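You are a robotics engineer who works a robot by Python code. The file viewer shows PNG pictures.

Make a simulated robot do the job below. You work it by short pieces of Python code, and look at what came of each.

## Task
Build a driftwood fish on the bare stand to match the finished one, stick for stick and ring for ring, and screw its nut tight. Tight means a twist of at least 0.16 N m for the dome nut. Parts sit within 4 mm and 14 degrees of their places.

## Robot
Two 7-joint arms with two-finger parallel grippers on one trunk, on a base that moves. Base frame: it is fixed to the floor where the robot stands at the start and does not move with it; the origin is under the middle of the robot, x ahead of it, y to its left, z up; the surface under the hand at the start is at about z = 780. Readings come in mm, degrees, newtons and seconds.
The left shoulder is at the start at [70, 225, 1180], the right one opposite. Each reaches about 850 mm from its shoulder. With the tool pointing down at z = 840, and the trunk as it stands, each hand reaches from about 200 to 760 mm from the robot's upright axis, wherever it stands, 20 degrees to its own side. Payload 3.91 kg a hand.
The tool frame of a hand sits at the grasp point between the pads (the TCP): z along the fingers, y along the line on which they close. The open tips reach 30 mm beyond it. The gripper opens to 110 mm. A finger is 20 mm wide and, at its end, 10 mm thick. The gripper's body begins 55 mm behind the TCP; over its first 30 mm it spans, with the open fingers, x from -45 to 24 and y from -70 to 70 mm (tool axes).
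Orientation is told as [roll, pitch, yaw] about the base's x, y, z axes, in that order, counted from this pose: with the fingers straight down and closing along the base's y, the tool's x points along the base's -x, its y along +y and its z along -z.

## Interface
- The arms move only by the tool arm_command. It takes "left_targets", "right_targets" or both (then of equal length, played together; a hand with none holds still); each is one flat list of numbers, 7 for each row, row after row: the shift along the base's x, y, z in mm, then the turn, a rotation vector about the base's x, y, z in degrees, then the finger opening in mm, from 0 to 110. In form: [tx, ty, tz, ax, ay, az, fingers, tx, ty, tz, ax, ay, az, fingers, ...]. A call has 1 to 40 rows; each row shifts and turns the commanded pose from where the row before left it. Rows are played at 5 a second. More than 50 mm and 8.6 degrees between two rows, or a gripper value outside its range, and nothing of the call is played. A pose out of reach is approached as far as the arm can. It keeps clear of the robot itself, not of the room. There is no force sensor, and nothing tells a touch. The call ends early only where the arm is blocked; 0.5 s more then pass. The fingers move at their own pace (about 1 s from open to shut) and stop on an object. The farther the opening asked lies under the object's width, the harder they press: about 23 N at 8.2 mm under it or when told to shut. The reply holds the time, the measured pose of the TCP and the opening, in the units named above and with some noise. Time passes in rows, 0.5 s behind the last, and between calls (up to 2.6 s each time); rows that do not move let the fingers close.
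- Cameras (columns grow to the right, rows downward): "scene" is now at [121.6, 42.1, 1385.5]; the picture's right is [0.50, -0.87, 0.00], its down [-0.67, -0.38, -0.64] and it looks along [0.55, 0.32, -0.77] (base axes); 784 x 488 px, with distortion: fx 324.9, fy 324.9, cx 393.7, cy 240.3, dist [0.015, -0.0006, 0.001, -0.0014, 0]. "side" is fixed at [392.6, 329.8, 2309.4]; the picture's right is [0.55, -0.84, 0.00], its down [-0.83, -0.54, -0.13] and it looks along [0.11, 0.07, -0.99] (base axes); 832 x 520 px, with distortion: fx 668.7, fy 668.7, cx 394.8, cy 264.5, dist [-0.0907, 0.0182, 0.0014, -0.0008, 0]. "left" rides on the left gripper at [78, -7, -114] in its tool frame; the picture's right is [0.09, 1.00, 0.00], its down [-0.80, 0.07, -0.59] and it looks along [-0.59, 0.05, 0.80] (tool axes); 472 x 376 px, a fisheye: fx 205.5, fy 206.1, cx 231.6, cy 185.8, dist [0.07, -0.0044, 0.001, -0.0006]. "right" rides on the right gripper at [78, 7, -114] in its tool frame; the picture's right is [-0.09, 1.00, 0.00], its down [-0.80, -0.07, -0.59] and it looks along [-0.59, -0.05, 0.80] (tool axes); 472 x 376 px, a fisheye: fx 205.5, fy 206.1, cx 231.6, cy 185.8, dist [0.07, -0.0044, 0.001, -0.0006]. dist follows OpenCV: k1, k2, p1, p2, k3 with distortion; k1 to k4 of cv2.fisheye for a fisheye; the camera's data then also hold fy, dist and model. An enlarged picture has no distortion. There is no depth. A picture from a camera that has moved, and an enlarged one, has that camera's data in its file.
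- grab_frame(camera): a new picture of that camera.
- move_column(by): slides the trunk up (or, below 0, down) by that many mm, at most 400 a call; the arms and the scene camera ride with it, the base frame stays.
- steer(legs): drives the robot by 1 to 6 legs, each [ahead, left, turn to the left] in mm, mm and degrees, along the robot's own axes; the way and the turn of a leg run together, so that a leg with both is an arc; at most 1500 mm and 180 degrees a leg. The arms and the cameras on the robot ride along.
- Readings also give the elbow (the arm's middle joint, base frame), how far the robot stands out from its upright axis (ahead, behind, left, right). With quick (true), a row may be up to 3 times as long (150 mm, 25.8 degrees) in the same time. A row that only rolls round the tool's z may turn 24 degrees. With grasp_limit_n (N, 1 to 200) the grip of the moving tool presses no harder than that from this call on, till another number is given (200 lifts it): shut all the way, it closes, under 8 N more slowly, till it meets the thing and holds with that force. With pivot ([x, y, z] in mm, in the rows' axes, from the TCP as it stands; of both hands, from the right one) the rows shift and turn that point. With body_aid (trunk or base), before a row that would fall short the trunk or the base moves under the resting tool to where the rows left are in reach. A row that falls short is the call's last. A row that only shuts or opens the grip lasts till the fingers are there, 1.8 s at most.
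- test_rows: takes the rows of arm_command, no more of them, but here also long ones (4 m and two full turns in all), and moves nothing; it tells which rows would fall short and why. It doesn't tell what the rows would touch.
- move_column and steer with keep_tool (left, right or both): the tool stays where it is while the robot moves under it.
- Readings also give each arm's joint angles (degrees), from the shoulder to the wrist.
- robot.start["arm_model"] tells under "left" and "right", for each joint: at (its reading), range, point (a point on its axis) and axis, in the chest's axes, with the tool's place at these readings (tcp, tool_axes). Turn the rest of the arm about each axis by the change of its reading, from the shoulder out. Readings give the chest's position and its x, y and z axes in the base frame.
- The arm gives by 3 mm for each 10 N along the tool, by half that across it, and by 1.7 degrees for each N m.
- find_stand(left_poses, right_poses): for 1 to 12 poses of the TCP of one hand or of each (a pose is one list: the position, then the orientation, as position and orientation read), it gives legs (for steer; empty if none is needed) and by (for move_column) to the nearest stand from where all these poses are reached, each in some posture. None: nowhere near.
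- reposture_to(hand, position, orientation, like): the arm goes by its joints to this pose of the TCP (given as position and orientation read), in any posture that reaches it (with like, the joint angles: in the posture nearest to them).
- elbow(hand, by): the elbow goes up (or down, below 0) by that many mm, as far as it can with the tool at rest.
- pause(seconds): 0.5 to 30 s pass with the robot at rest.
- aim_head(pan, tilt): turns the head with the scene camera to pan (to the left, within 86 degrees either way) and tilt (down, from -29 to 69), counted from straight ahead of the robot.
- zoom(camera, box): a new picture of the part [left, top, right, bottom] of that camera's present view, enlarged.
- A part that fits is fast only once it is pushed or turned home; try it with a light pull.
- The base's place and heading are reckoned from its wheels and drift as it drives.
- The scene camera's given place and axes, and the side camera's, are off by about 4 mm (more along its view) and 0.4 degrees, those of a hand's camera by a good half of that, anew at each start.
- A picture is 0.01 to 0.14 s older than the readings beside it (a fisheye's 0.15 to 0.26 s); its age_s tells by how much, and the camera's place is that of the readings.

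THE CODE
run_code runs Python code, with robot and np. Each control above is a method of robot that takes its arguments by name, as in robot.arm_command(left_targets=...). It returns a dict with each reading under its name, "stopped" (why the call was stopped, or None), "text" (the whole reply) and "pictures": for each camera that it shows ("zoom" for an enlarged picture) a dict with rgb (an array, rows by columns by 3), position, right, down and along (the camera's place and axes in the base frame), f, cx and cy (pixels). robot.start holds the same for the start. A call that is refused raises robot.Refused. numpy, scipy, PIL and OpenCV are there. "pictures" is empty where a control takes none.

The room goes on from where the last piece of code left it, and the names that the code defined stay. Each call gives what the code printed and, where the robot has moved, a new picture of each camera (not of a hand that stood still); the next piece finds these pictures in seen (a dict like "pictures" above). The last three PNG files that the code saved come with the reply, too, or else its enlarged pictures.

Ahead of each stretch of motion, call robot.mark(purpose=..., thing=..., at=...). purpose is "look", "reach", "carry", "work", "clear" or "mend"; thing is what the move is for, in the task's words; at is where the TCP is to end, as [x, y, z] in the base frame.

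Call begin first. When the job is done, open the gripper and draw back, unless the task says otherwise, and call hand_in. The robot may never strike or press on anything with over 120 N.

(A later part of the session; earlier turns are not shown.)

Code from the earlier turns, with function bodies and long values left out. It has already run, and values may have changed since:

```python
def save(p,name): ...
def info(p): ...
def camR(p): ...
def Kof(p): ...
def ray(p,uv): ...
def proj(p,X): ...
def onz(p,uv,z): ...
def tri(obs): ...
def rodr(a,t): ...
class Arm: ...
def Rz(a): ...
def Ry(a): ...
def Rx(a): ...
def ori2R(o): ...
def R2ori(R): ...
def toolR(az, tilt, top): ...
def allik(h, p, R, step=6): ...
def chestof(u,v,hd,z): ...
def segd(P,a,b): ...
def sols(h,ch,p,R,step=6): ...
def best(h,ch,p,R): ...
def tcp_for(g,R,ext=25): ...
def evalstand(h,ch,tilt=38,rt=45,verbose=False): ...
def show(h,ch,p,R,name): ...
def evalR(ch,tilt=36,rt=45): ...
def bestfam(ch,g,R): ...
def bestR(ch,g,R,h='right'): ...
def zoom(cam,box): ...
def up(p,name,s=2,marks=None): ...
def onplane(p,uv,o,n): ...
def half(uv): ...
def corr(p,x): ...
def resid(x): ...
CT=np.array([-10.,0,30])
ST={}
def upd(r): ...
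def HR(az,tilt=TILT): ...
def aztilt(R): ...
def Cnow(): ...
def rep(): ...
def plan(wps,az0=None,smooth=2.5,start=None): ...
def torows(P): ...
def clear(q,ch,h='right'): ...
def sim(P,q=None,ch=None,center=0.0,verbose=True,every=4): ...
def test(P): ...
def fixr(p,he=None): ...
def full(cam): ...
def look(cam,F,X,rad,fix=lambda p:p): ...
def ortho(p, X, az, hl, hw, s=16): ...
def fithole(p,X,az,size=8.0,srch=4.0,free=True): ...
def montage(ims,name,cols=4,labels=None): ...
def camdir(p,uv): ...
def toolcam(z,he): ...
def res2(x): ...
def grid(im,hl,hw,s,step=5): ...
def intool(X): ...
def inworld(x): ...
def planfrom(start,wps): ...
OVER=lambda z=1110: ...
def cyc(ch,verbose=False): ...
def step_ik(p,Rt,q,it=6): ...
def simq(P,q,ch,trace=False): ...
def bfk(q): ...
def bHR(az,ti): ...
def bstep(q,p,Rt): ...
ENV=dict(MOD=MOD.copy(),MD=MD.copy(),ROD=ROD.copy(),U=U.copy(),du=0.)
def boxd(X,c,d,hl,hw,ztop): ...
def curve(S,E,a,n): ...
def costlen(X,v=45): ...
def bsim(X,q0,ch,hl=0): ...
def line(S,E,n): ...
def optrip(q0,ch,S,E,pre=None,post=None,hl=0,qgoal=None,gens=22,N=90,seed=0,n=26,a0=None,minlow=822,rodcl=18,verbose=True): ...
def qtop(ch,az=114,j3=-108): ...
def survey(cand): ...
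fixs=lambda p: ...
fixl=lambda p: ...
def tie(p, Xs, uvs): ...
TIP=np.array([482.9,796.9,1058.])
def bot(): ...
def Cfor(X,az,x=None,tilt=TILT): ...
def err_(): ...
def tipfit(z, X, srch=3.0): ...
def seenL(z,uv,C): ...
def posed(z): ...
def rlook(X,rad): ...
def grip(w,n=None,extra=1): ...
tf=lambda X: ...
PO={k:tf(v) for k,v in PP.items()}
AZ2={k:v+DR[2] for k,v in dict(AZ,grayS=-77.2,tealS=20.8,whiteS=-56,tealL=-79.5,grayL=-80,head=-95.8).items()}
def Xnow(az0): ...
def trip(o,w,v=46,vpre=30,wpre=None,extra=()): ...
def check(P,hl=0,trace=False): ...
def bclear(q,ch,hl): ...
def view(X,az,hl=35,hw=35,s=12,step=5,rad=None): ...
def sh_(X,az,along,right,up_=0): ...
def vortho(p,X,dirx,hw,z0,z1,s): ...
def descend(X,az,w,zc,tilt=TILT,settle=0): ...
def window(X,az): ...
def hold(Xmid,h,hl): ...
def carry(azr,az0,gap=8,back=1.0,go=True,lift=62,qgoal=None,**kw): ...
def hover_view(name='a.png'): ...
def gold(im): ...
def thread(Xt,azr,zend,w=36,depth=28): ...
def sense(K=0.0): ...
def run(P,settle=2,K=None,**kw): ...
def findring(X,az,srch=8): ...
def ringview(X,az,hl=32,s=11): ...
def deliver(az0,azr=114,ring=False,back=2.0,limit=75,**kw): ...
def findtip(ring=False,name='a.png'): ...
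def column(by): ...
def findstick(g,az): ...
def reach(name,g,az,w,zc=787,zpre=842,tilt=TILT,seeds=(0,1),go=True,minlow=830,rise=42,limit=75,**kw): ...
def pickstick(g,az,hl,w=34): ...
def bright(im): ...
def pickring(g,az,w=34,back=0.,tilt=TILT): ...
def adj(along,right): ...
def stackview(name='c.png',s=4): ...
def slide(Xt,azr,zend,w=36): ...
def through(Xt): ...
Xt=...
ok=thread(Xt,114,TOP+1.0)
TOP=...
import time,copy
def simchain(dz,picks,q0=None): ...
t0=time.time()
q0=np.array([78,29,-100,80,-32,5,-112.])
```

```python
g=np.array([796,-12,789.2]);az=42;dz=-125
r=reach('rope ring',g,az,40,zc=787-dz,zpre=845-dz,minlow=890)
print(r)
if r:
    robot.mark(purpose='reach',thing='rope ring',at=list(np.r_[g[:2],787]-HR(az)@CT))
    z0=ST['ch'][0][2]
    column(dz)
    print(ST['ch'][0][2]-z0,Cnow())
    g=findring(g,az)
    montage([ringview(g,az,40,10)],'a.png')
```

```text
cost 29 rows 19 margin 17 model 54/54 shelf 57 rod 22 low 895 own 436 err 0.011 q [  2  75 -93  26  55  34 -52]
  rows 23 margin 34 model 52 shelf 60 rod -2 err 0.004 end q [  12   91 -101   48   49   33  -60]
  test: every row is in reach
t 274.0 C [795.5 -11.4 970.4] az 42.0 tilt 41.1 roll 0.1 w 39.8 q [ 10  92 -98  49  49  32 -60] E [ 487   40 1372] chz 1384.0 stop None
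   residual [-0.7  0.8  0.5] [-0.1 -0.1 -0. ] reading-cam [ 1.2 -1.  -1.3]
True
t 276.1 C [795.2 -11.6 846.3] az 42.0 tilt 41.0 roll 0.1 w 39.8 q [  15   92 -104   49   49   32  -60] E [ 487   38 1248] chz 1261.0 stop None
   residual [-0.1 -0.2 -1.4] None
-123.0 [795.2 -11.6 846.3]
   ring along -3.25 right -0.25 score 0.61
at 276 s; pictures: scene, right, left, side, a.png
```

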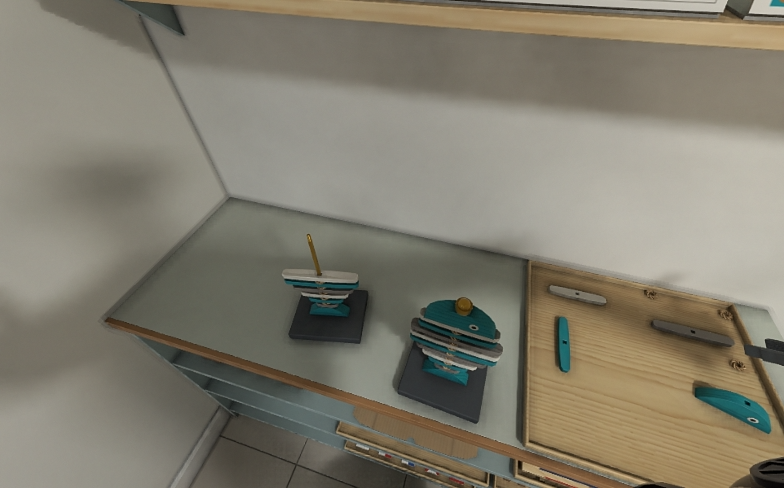

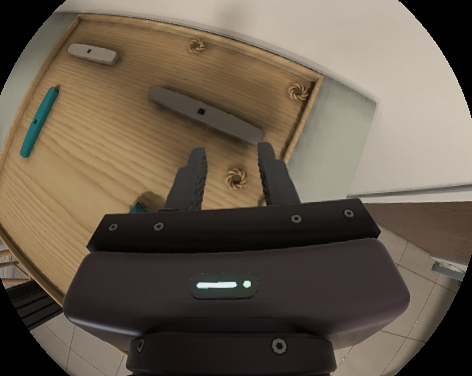

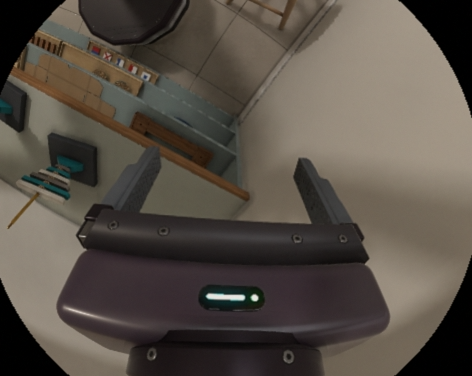

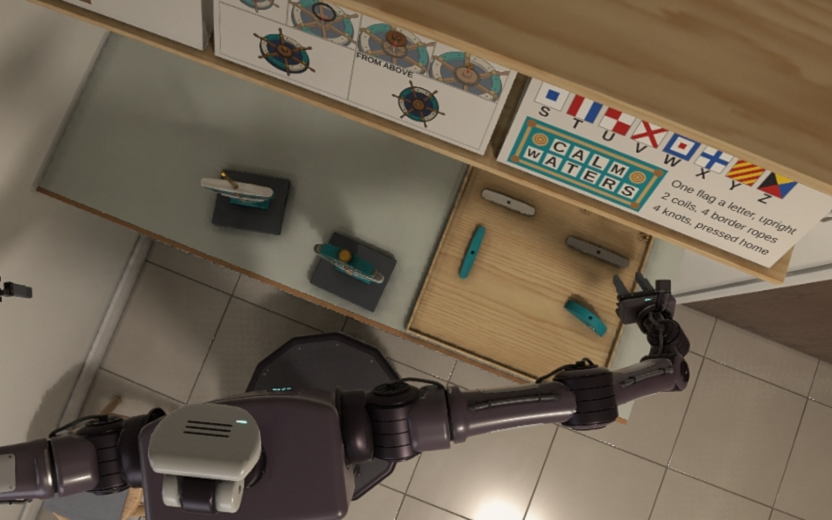

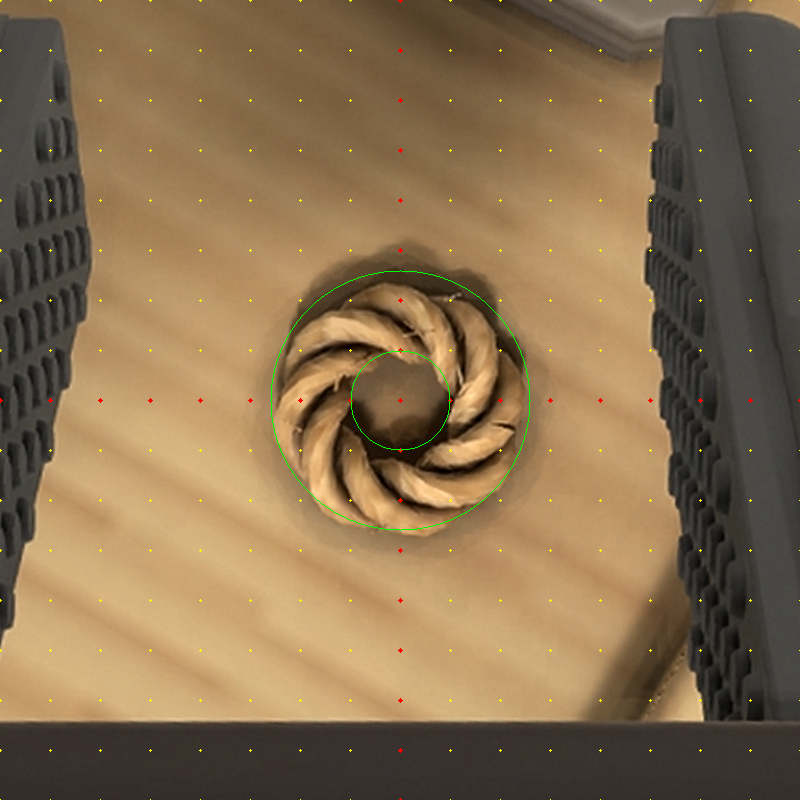

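```python
g5=sh_(g,az,-0.8,0)
A=view(np.r_[PO['ring6'][:2],790],12,55,55,7);B=view(np.r_[PO['ring6'][:2],797],12,55,55,7)
montage([A,B],'a.png')
A=view(np.r_[PO['ring7'][:2],790],12,40,40,8);B=view(np.r_[PO['grayL'][:2],797.9],-79,85,30,5)
montage([A,B],'b.png')
```

```text
at 276 s; pictures: a.png, b.png
```

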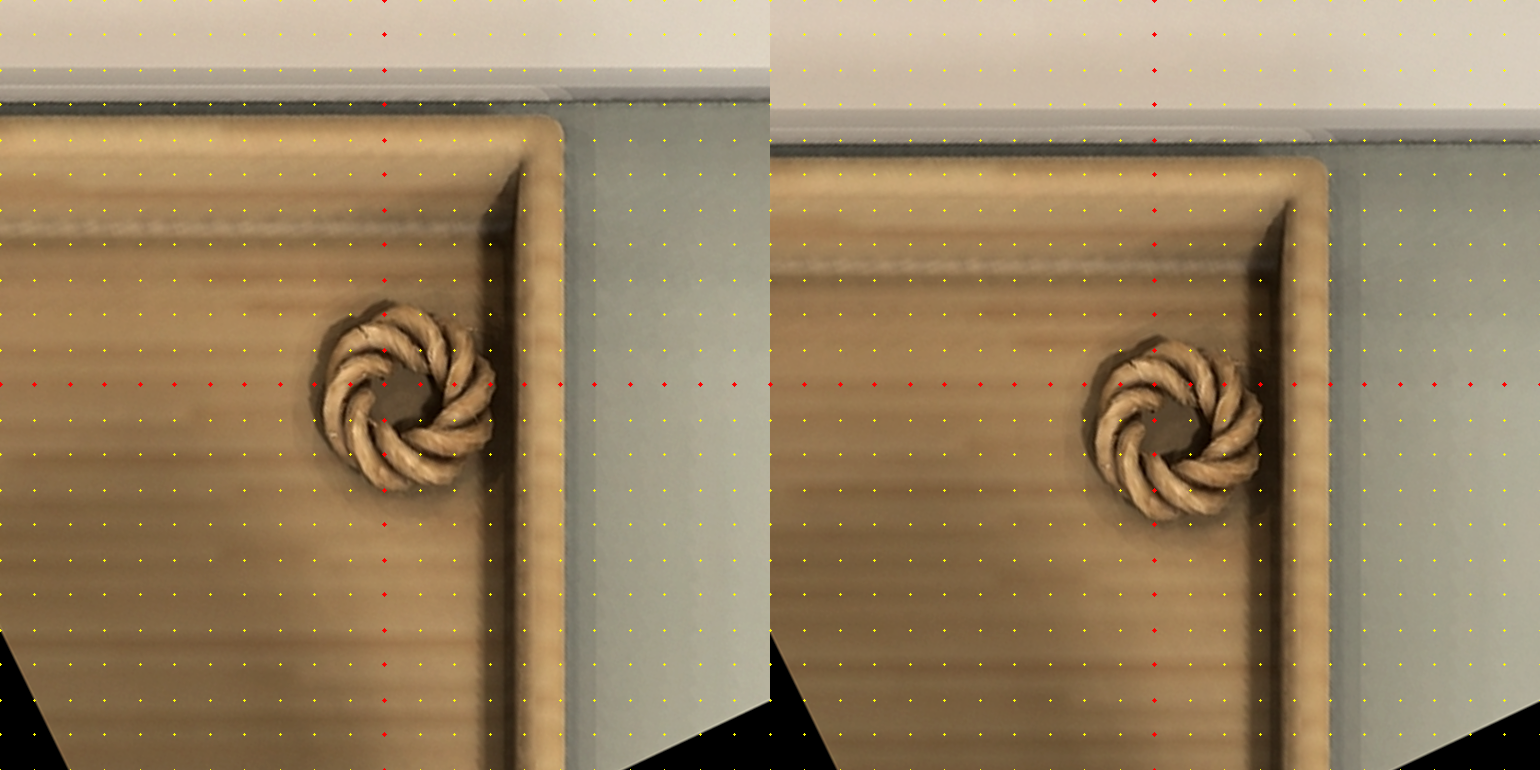

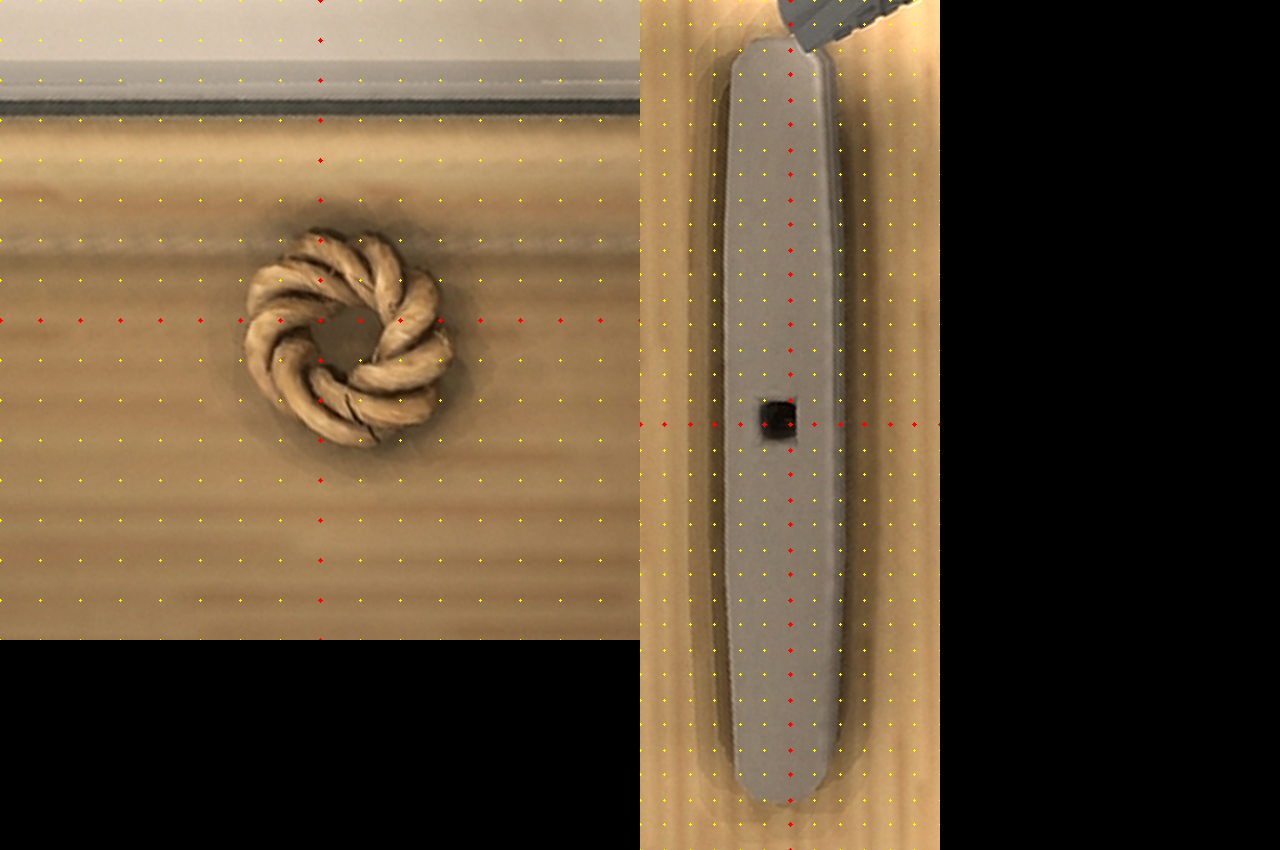

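```python
PO['ring6']=sh_(np.r_[PO['ring6'][:2],790],12,-2.0,3.4);PO['ring7']=sh_(np.r_[PO['ring7'][:2],790],12,-2.2,3.6)
PO['grayL']=sh_(PO['grayL'],-79,0.8,-2.5)
if pickring(g5,az):
    Xt=deliver(az,ring=True)
    print(Xt)
```

```text
rows 6 margin 22 model 294 shelf 163 rod 563 err 0.003 end q [  3  74 -99  24  58  32 -49]
t 278.4 C [792.9 -14.6 786.7] az 42.0 tilt 41.0 roll -0.0 w 34.0 q [  0  72 -95  21  58  34 -48] E [ 474   53 1151] chz 1260.9 stop None
   residual [ 0.5 -0.2 -0.4] [ 0.   0.3 -0.1] reading-cam [ 1.7 -1.2 -0.8]
t 281.3 C [793.  -14.6 786.6] az 42.0 tilt 41.0 roll -0.0 w 24.6 q [  0  72 -95  21  58  33 -48] E [ 472   57 1149] chz 1261.0 stop None
   residual [ 1.  -0.1 -0.7]
   grip ok True
cost 33 rows 22 margin 14 model 91/91 shelf 43 rod 26 low 836 own 435 err 0.023 q [  94   27 -112   89  -29   10  -96]
  rows 28 margin 20 model 90 shelf 40 rod 16 err 0.008 end q [100  30 -97  93 -46  14 -93]
  test: every row is in reach
t 288.0 C [ 484.7  795.4 1066.7] az 114.0 tilt 41.2 roll -0.1 w 24.5 q [ 98  32 -95  94 -47  13 -94] E [ 586  331 1300] chz 1261.5 stop None
   residual [ 1.8  0.4 -0. ] [ 0.2  0.2 -0.1] reading-cam [ 0.1  0.6 -0.1]
   hole bottom - tip: along -2.13 left -1.07 up 8.03  lean [0.1, -0.1]
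   tip seen: along -1.38 right -0.36  gold 10352 misfit 255 of 23189
[ 483.1  795.5 1058. ]
at 288 s; pictures: scene, right, side, b.png, a.png
```

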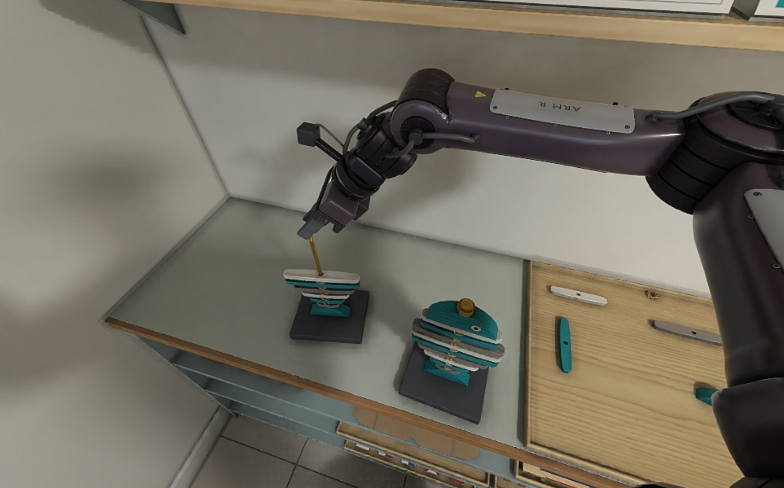

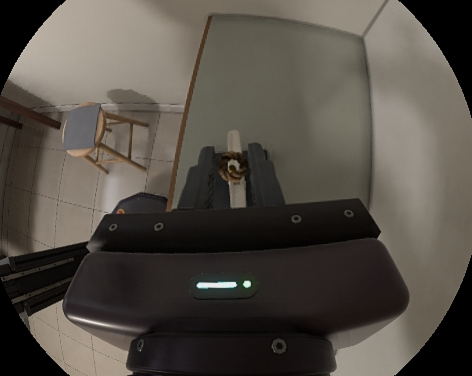

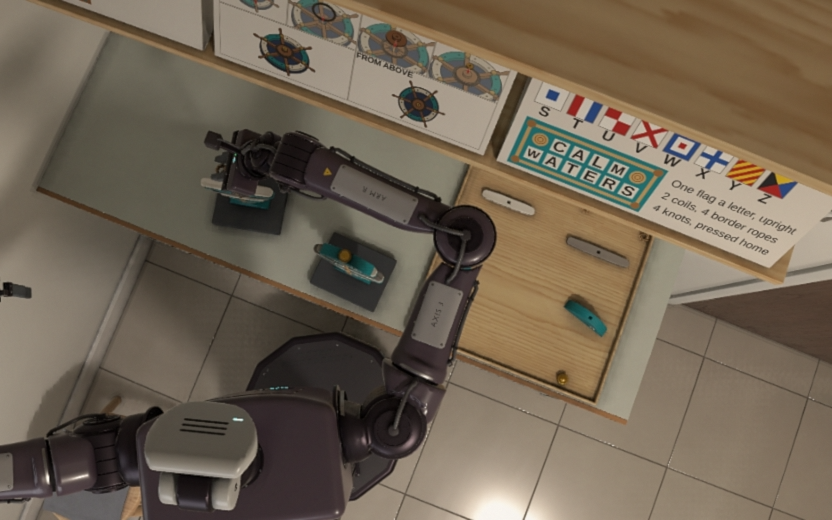

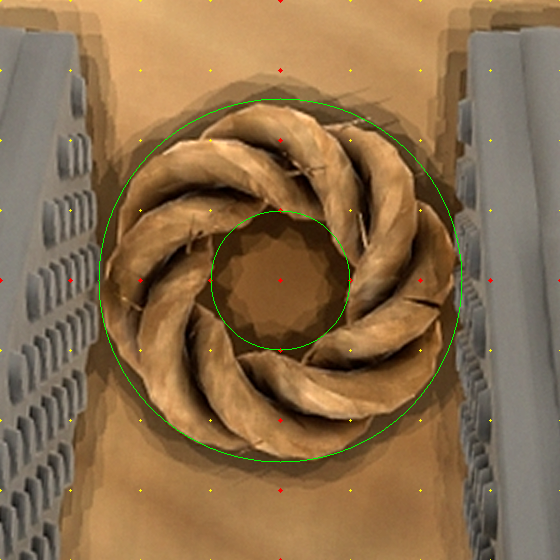

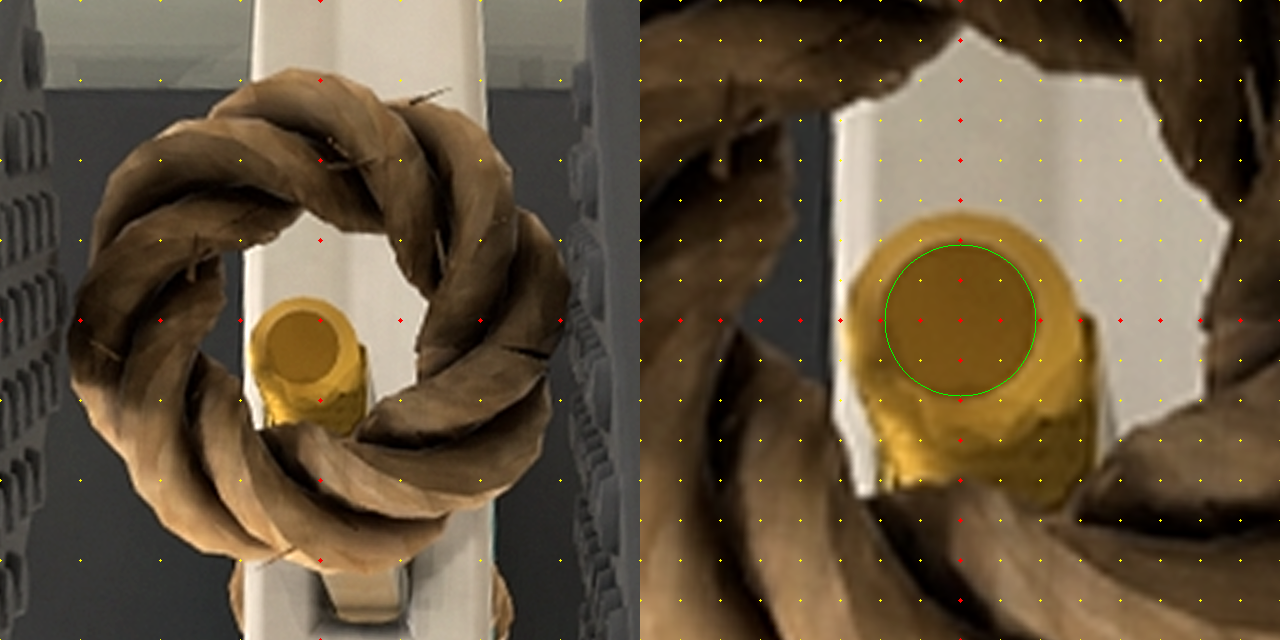

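```python
adj(-0.2,-0.3)
ok=thread(Xt,114,TOP+1.0)
print(ok)
if ok:
    TOP+=8
    g=PO['grayL']; az=-78.7
    r=reach('long grey stick',g,az,40,minlow=840,seeds=(0,1,2))
    print(r)
    if r:
        g=findstick(g,az)
        montage([view(g,az,85,25,6),view(g,az,20,20,20)],'a.png')
```

```text
t 290.4 C [ 483.3  795.8 1030.6] az 114.0 tilt 41.0 roll -0.0 w 23.3 q [ 95  31 -97  93 -45  11 -96] E [ 586  334 1285] chz 1262.2 stop None
   residual [-0.7  1.7  1.2] [-0.   0.1  0.2] reading-cam [ 0.9 -1.   0.7]
   gold at tip 0.61, z residual 1.2, width 23.3
  rows 7 margin 39 model 104 shelf 60 rod 5 err 0.000 end q [  87   29 -102   89  -37    7 -102]
t 292.2 C [483.2 795.7 947.8] az 114.0 tilt 41.0 roll -0.0 w 23.4 q [  87   30 -101   90  -38    7 -102] E [ 583  343 1244] chz 1262.1 stop None
   residual [-0.7 -0.3  0.7] [-0.2  0.1  0.2] reading-cam [-0.7 -1.  -1.7]
t 293.0 C [483.1 795.7 947.8] az 114.1 tilt 40.9 roll -0.1 w 36.6 q [  87   30 -101   90  -38    7 -102] E [ 584  346 1242] chz 1262.1 stop None
   residual [-0.7 -0.2  0.7]
True
cost 37 rows 25 margin 13 model 84/84 shelf 42 rod 50 low 840 own 445 err 0.018 q [  71   57 -124   42  -64  -11   26]
  rows 29 margin 13 model 82 shelf 45 rod 0 err 0.004 end q [  82   65 -123   52  -71  -18   24]
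  test: every row is in reach
t 301.1 C [829.7  64.7 841.1] az -78.6 tilt 40.8 roll 0.1 w 45.8 q [  82   66 -122   53  -71  -18   23] E [ 569  155 1231] chz 1260.2 stop None
   residual [ 1.3  1.  -1.1] [0.2 0.2 0.1] reading-cam [ 1.8  0.6 -1.8]
True
   hole [ 0.6 -1.3 -0. ] az -76.2
at 301 s; pictures: scene, right, side, b.png, c.png, a.png
```

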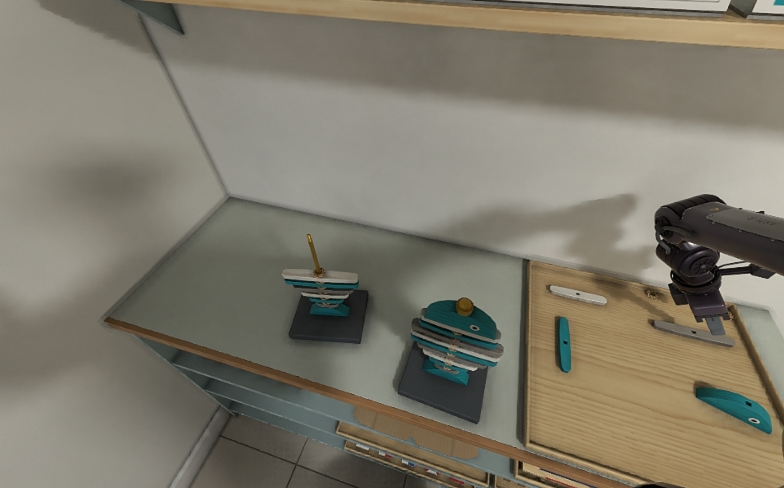

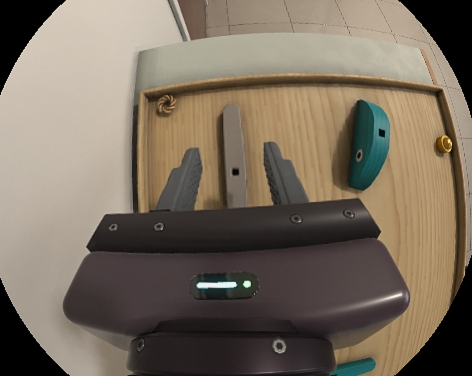

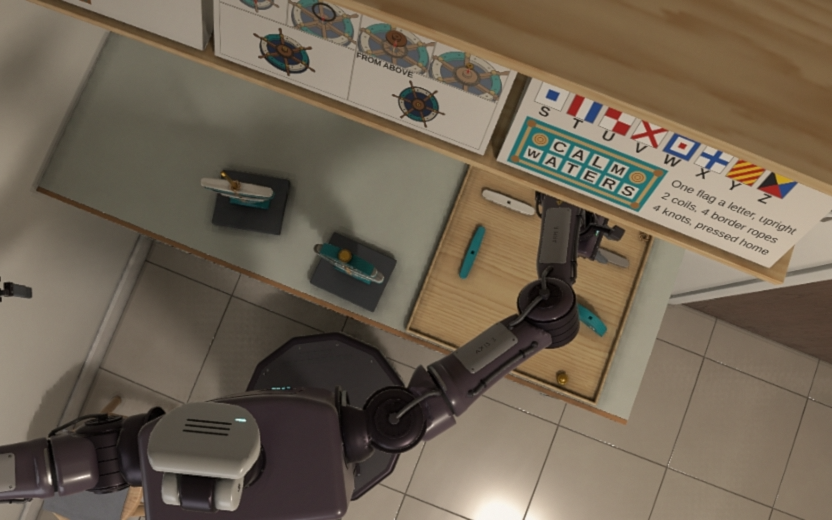

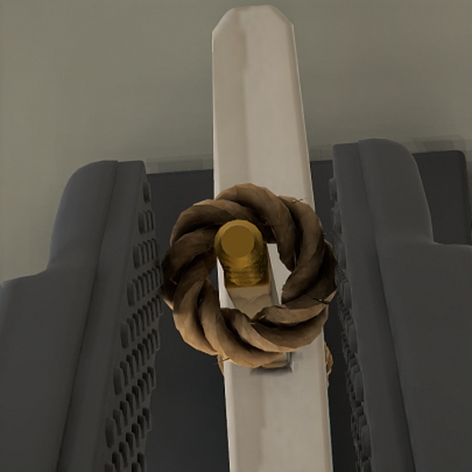

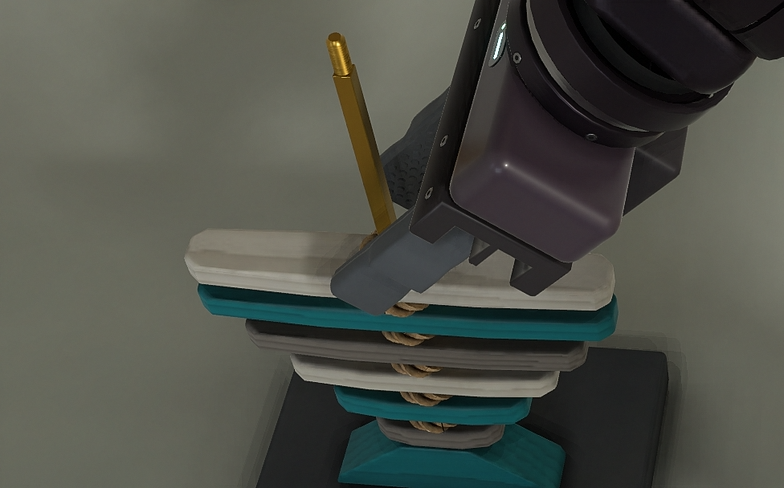

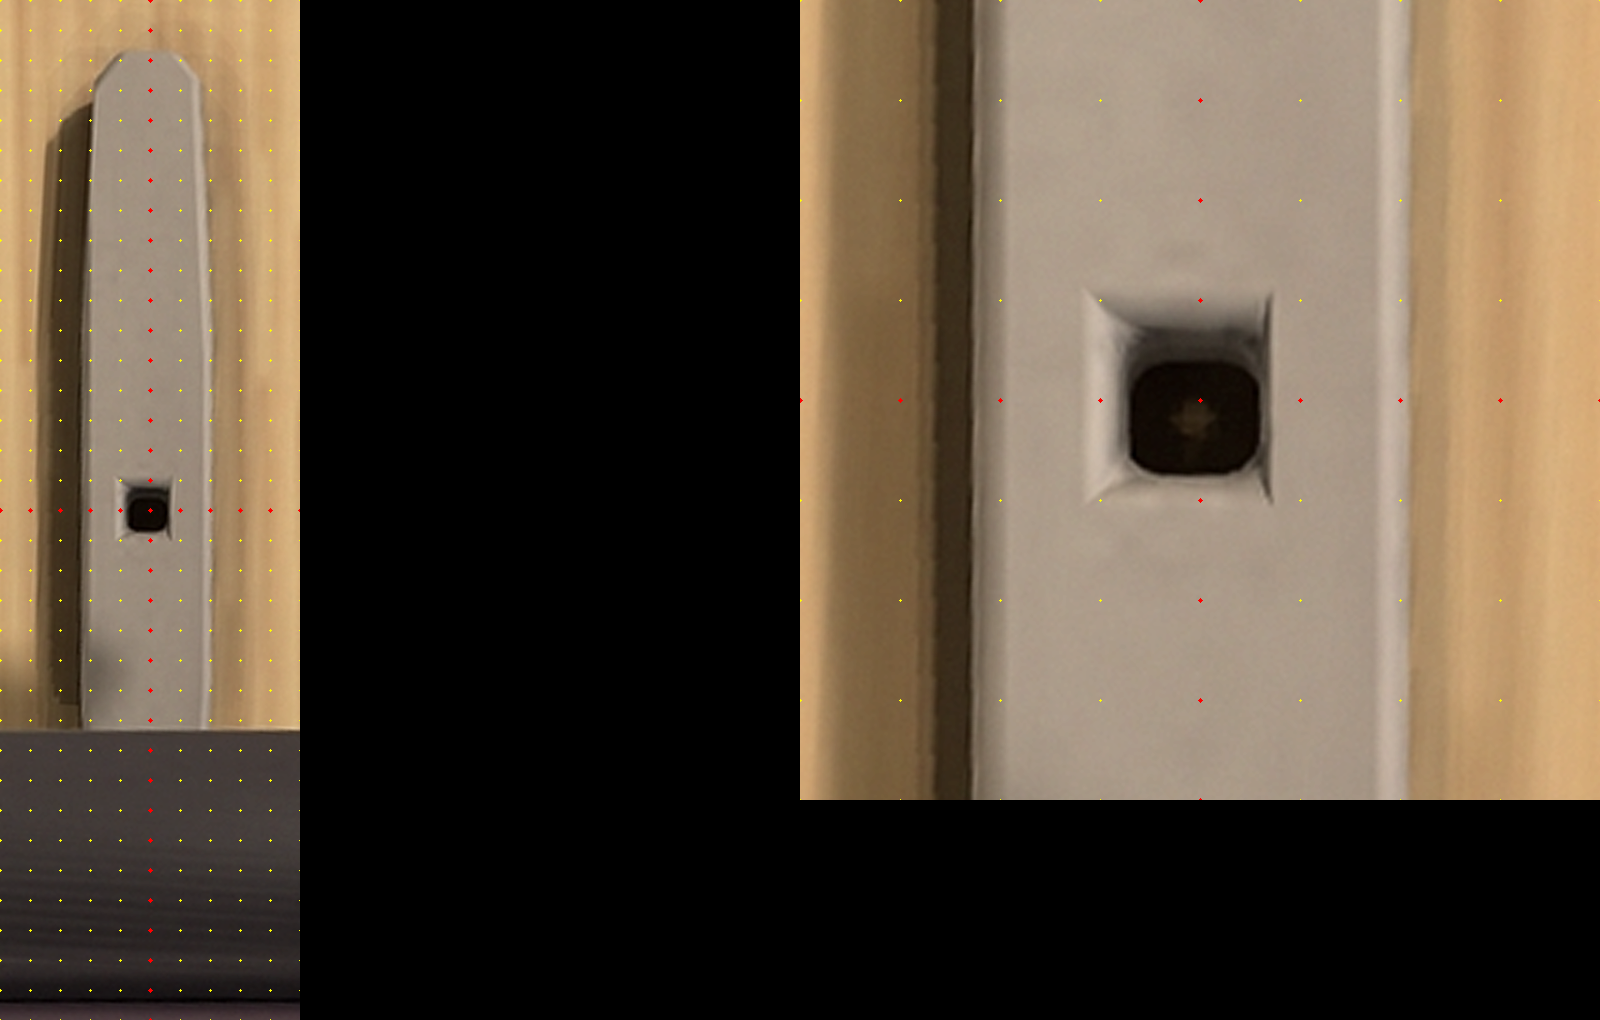

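```python
ZN1=rlook(np.r_[PO['nut'][:2],797],28);ZH1=rlook(np.r_[PO['head'][:2],808],65);ZR1=rlook(PO['ring6'],45)
montage([bright(ZN1['rgb']),bright(ZH1['rgb']),grid(bright(ortho(ZR1,PO['ring6'],12,40,40,6)),40,40,6,5)],'c.png')
az=-78.8
if pickstick(sh_(g,az,0,-0.4),az,76):
    Xt=deliver(az)
    print(Xt)
```

```text
rows 6 margin 12 model 250 shelf 76 rod 512 err 0.001 end q [  71   58 -122   43  -65  -12   25]
t 303.0 C [829.9  63.  787.3] az -78.8 tilt 41.0 roll 0.0 w 35.6 q [  70   58 -121   42  -64  -12   24] E [ 570  186 1196] chz 1260.2 stop None
   residual [ 0.8  1.2 -0.5] [-0.2  0.1 -0.1] reading-cam [ 0.  -0.7  0.1]
t 304.4 C [830.   63.  787.3] az -78.9 tilt 41.0 roll 0.0 w 21.6 q [  70   58 -121   41  -65  -12   24] E [ 574  189 1194] chz 1260.2 stop None
   residual [ 0.9  0.2 -0.4]
   window along -0.12 right -0.03 size 5.5 x 6.6
   grip ok True
cost 38 rows 25 margin 11 model 92/92 shelf 40 rod 14 low 838 own 434 err 0.010 q [  95   28 -111   90  -31   10  -96]
  rows 31 margin 13 model 91 shelf 41 rod 0 err 0.002 end q [ 105   30 -105   94  -40   16  -89]
  test: every row is in reach
t 311.9 C [ 483.   794.5 1067.2] az 113.8 tilt 41.0 roll -0.1 w 21.6 q [ 105   31 -104   96  -41   15  -89] E [ 582  330 1326] chz 1260.6 stop None
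   residual [-1.1 -1.1 -0.1] [-0.1  0.1 -0.3] reading-cam [ 0.2 -1.6 -1.6]
   hole bottom - tip: along -2.35 left 0.91 up 7.96  lean [0.1, 0.1]
   tip seen: along -0.60 right 0.96  gold 5356 misfit 181 of 12842
[ 484.   796.7 1058. ]
at 312 s; pictures: scene, right, side, c.png, b.png, a.png
```

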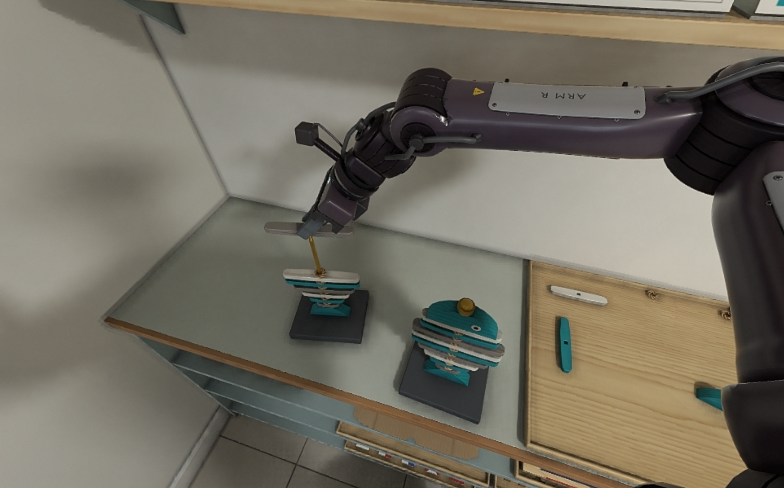

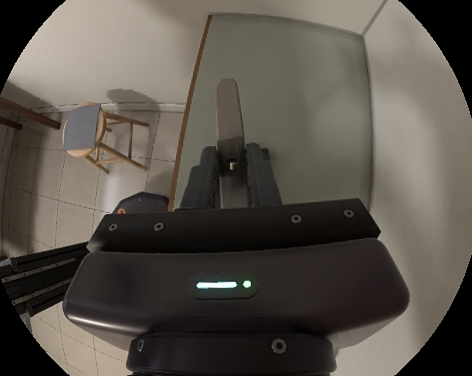

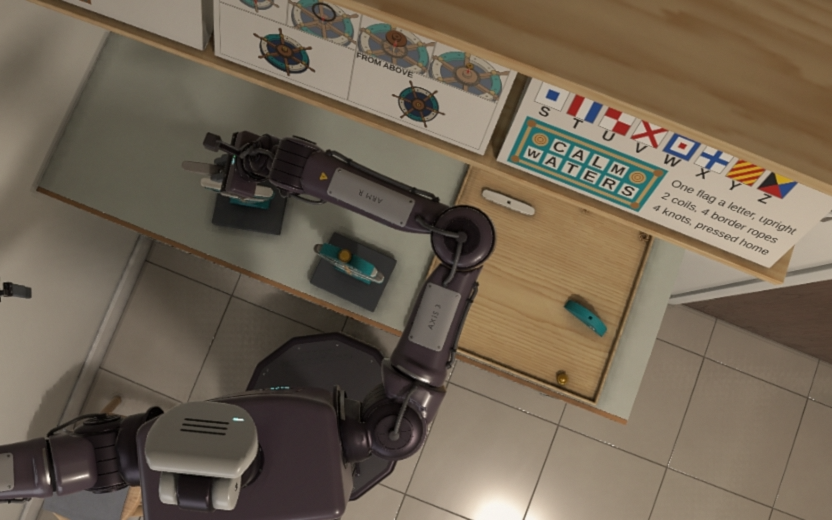

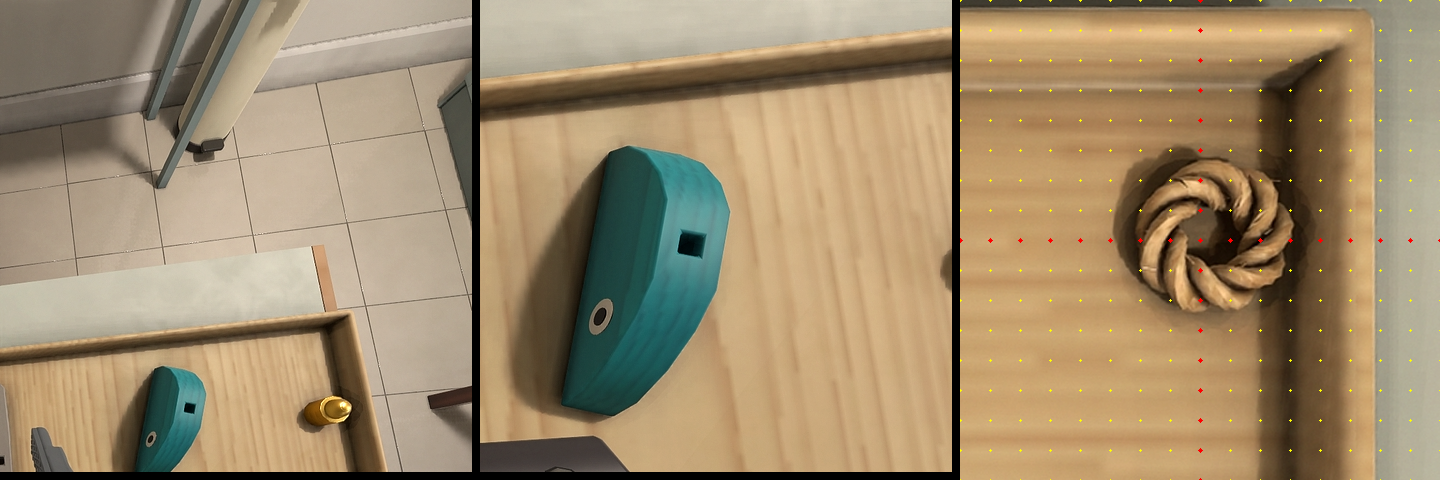

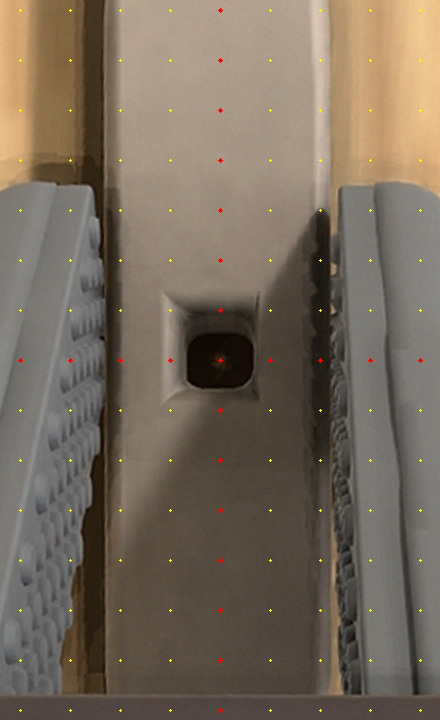

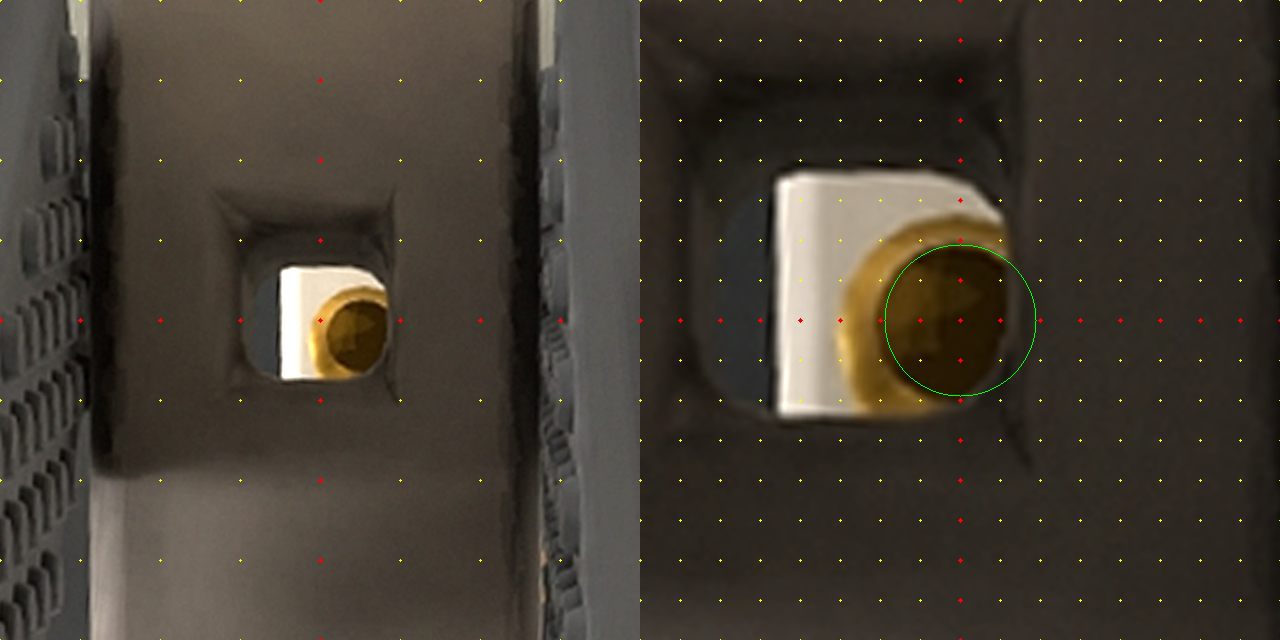

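```python
ok=thread(Xt,114,TOP+1.0)
print(ok)
if ok:
    TOP+=12
    g=PO['ring7']; az=12
    r=reach('rope ring',sh_(g,az,-2,0),az,36,tilt=47,minlow=838,seeds=(0,1,2))
    print(r)
    if r:
        g=findring(g,az)
        montage([ringview(g,az,40,10),view(np.r_[g[:2],800],az,40,40,10)],'a.png')
```

```text
t 314.3 C [ 484.   796.9 1031.3] az 114.0 tilt 41.0 roll -0.0 w 21.6 q [ 102   31 -105   94  -38   14  -92] E [ 583  340 1309] chz 1260.6 stop None
   residual [-0.2  0.1  0.8] [-0.1  0.2  0.1] reading-cam [-0.2 -0.6 -0.6]
   gold at tip 0.61, z residual 0.8, width 21.6
  rows 6 margin 37 model 109 shelf 48 rod 4 err 0.001 end q [  94   28 -109   91  -32   10  -97]
t 315.9 C [484.  796.8 956.5] az 114.1 tilt 41.0 roll -0.1 w 21.6 q [  94   29 -109   91  -32   10  -97] E [ 584  348 1273] chz 1260.2 stop None
   residual [-0.  -0.2  1.2] [-0.2  0.2  0.3] reading-cam [-0.7 -0.8 -0.4]
t 316.7 C [483.9 796.8 956.4] az 114.1 tilt 41.0 roll -0.0 w 35.8 q [  94   29 -109   91  -32    9  -97] E [ 584  348 1273] chz 1262.1 stop None
   residual [-0.3  0.  -0.8]
True
cost 25 rows 17 margin 17 model 65/65 shelf 39 rod 18 low 843 own 443 err 0.005 q [  68   80 -129   65   11   -5  -59]
  rows 21 margin 23 model 65 shelf 39 rod -2 err 0.002 end q [  77   91 -124   75    0   -4  -70]
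  test: every row is in reach
t 322.2 C [901.1 138.5 841.5] az 12.3 tilt 47.0 roll 0.0 w 35.8 q [  68   92 -114   75    0   -4  -71] E [ 492   43 1248] chz 1258.2 stop None
   residual [-1.  -2.  -0.7] [-0.  -0.   0.4] reading-cam [ 1.1 -1.  -0.5]
True
   ring along 0.62 right -0.12 score 0.58
at 322 s; pictures: scene, right, side, b.png, c.png, a.png
```

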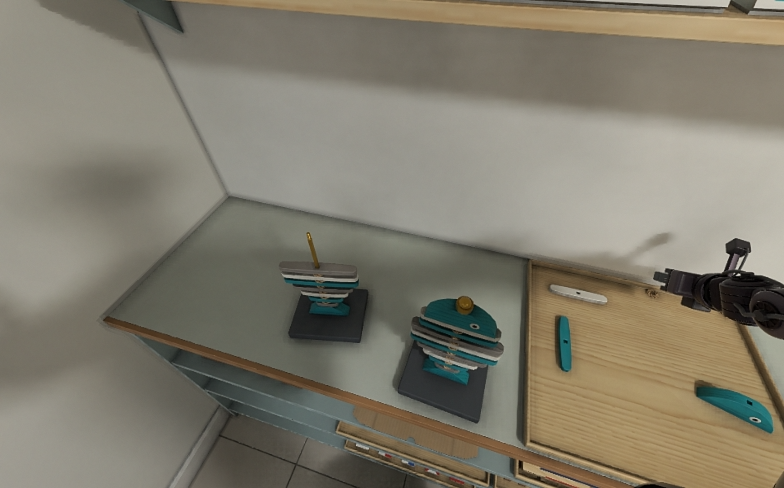

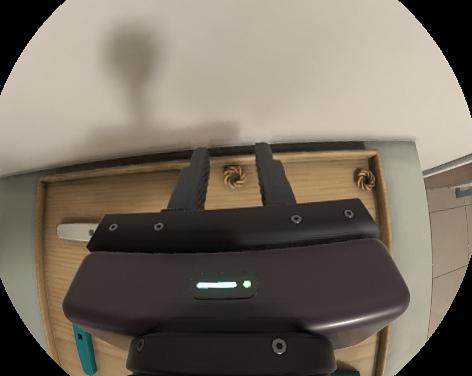

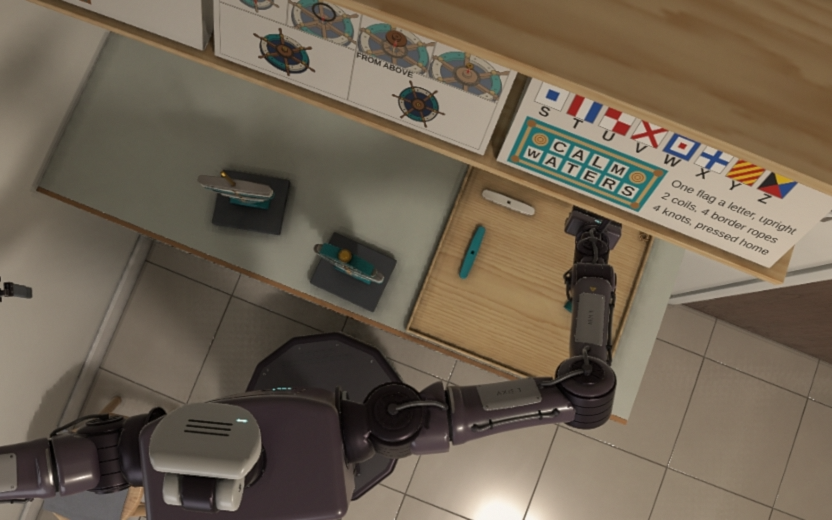

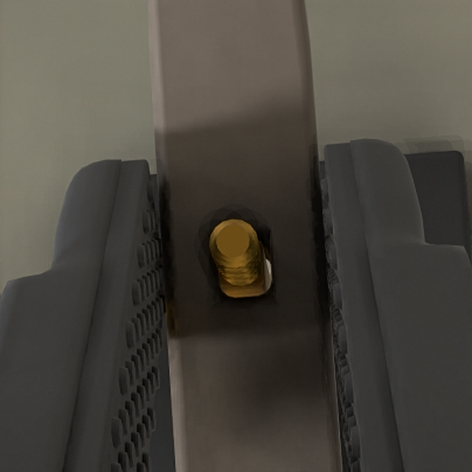

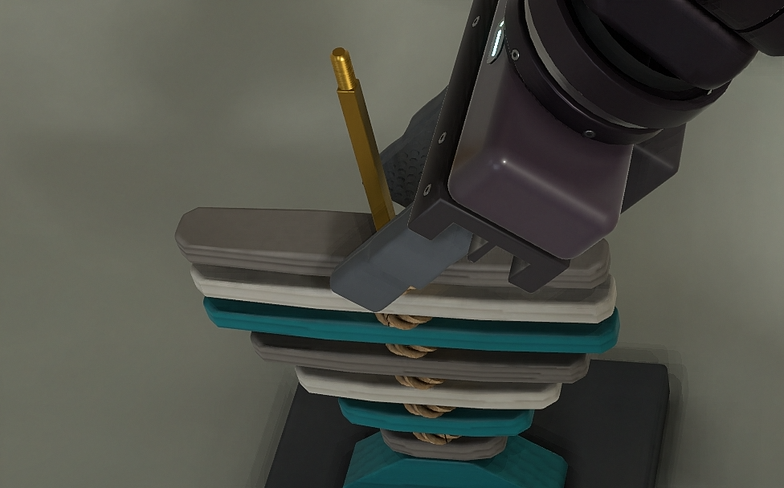

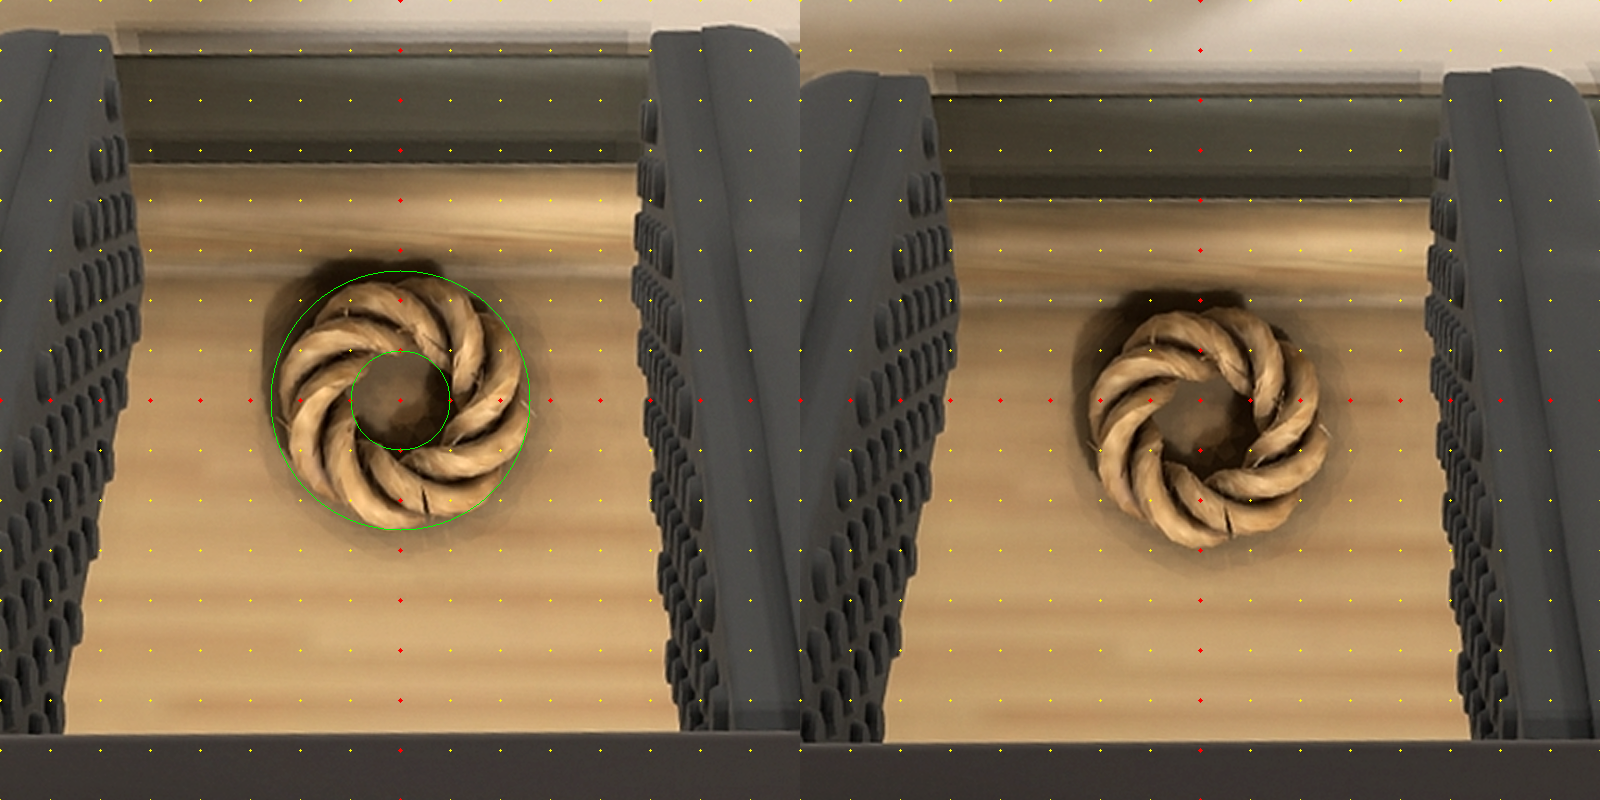

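```python
g7=sh_(g,az,-0.3,0.5)
if pickring(g7,az,w=36,back=1.0,tilt=47):
    Xt=deliver(az,ring=True)
    print(Xt)
```

```text
rows 6 margin 27 model 295 shelf 37 rod 553 err 0.001 end q [  61   82 -119   65    9   -4  -62]
t 323.9 C [903.3 140.1 786.9] az 12.0 tilt 47.0 roll -0.0 w 35.8 q [  60   82 -118   66    9   -4  -63] E [ 521   76 1216] chz 1258.2 stop None
   residual [0.3 1.4 0.3] [-0.   0.1 -0.1] reading-cam [ 0.3 -1.5 -0.6]
t 325.4 C [903.2 140.2 786.8] az 12.0 tilt 47.0 roll -0.0 w 24.5 q [  60   82 -118   66    9   -4  -63] E [ 520   76 1219] chz 1258.2 stop None
   residual [-0.7  1.5 -0.2]
   grip ok True
cost 28 rows 19 margin 29 model 107/107 shelf 37 rod 19 low 839 own 437 err 0.006 q [  93   29 -106   91  -35   10  -97]
  rows 25 margin 29 model 106 shelf 37 rod 16 err 0.003 end q [ 103   30 -101   93  -43   15  -91]
  test: every row is in reach
t 331.5 C [ 483.7  794.5 1067.6] az 114.0 tilt 41.1 roll 0.1 w 24.4 q [ 103   32 -100   95  -43   15  -91] E [ 583  332 1315] chz 1257.1 stop None
   residual [-0.7  0.3  1.1] [ 0.2 -0.1  0.1] reading-cam [-0.5 -0.7  0.4]
   hole bottom - tip: along -1.61 left 0.30 up 8.66  lean [-2.5, 5.3]
   tip seen: along -1.14 right 0.54  gold 7377 misfit 172 of 23347
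[ 483.9  796.1 1058. ]
at 332 s; pictures: scene, right, side, b.png, a.png
```

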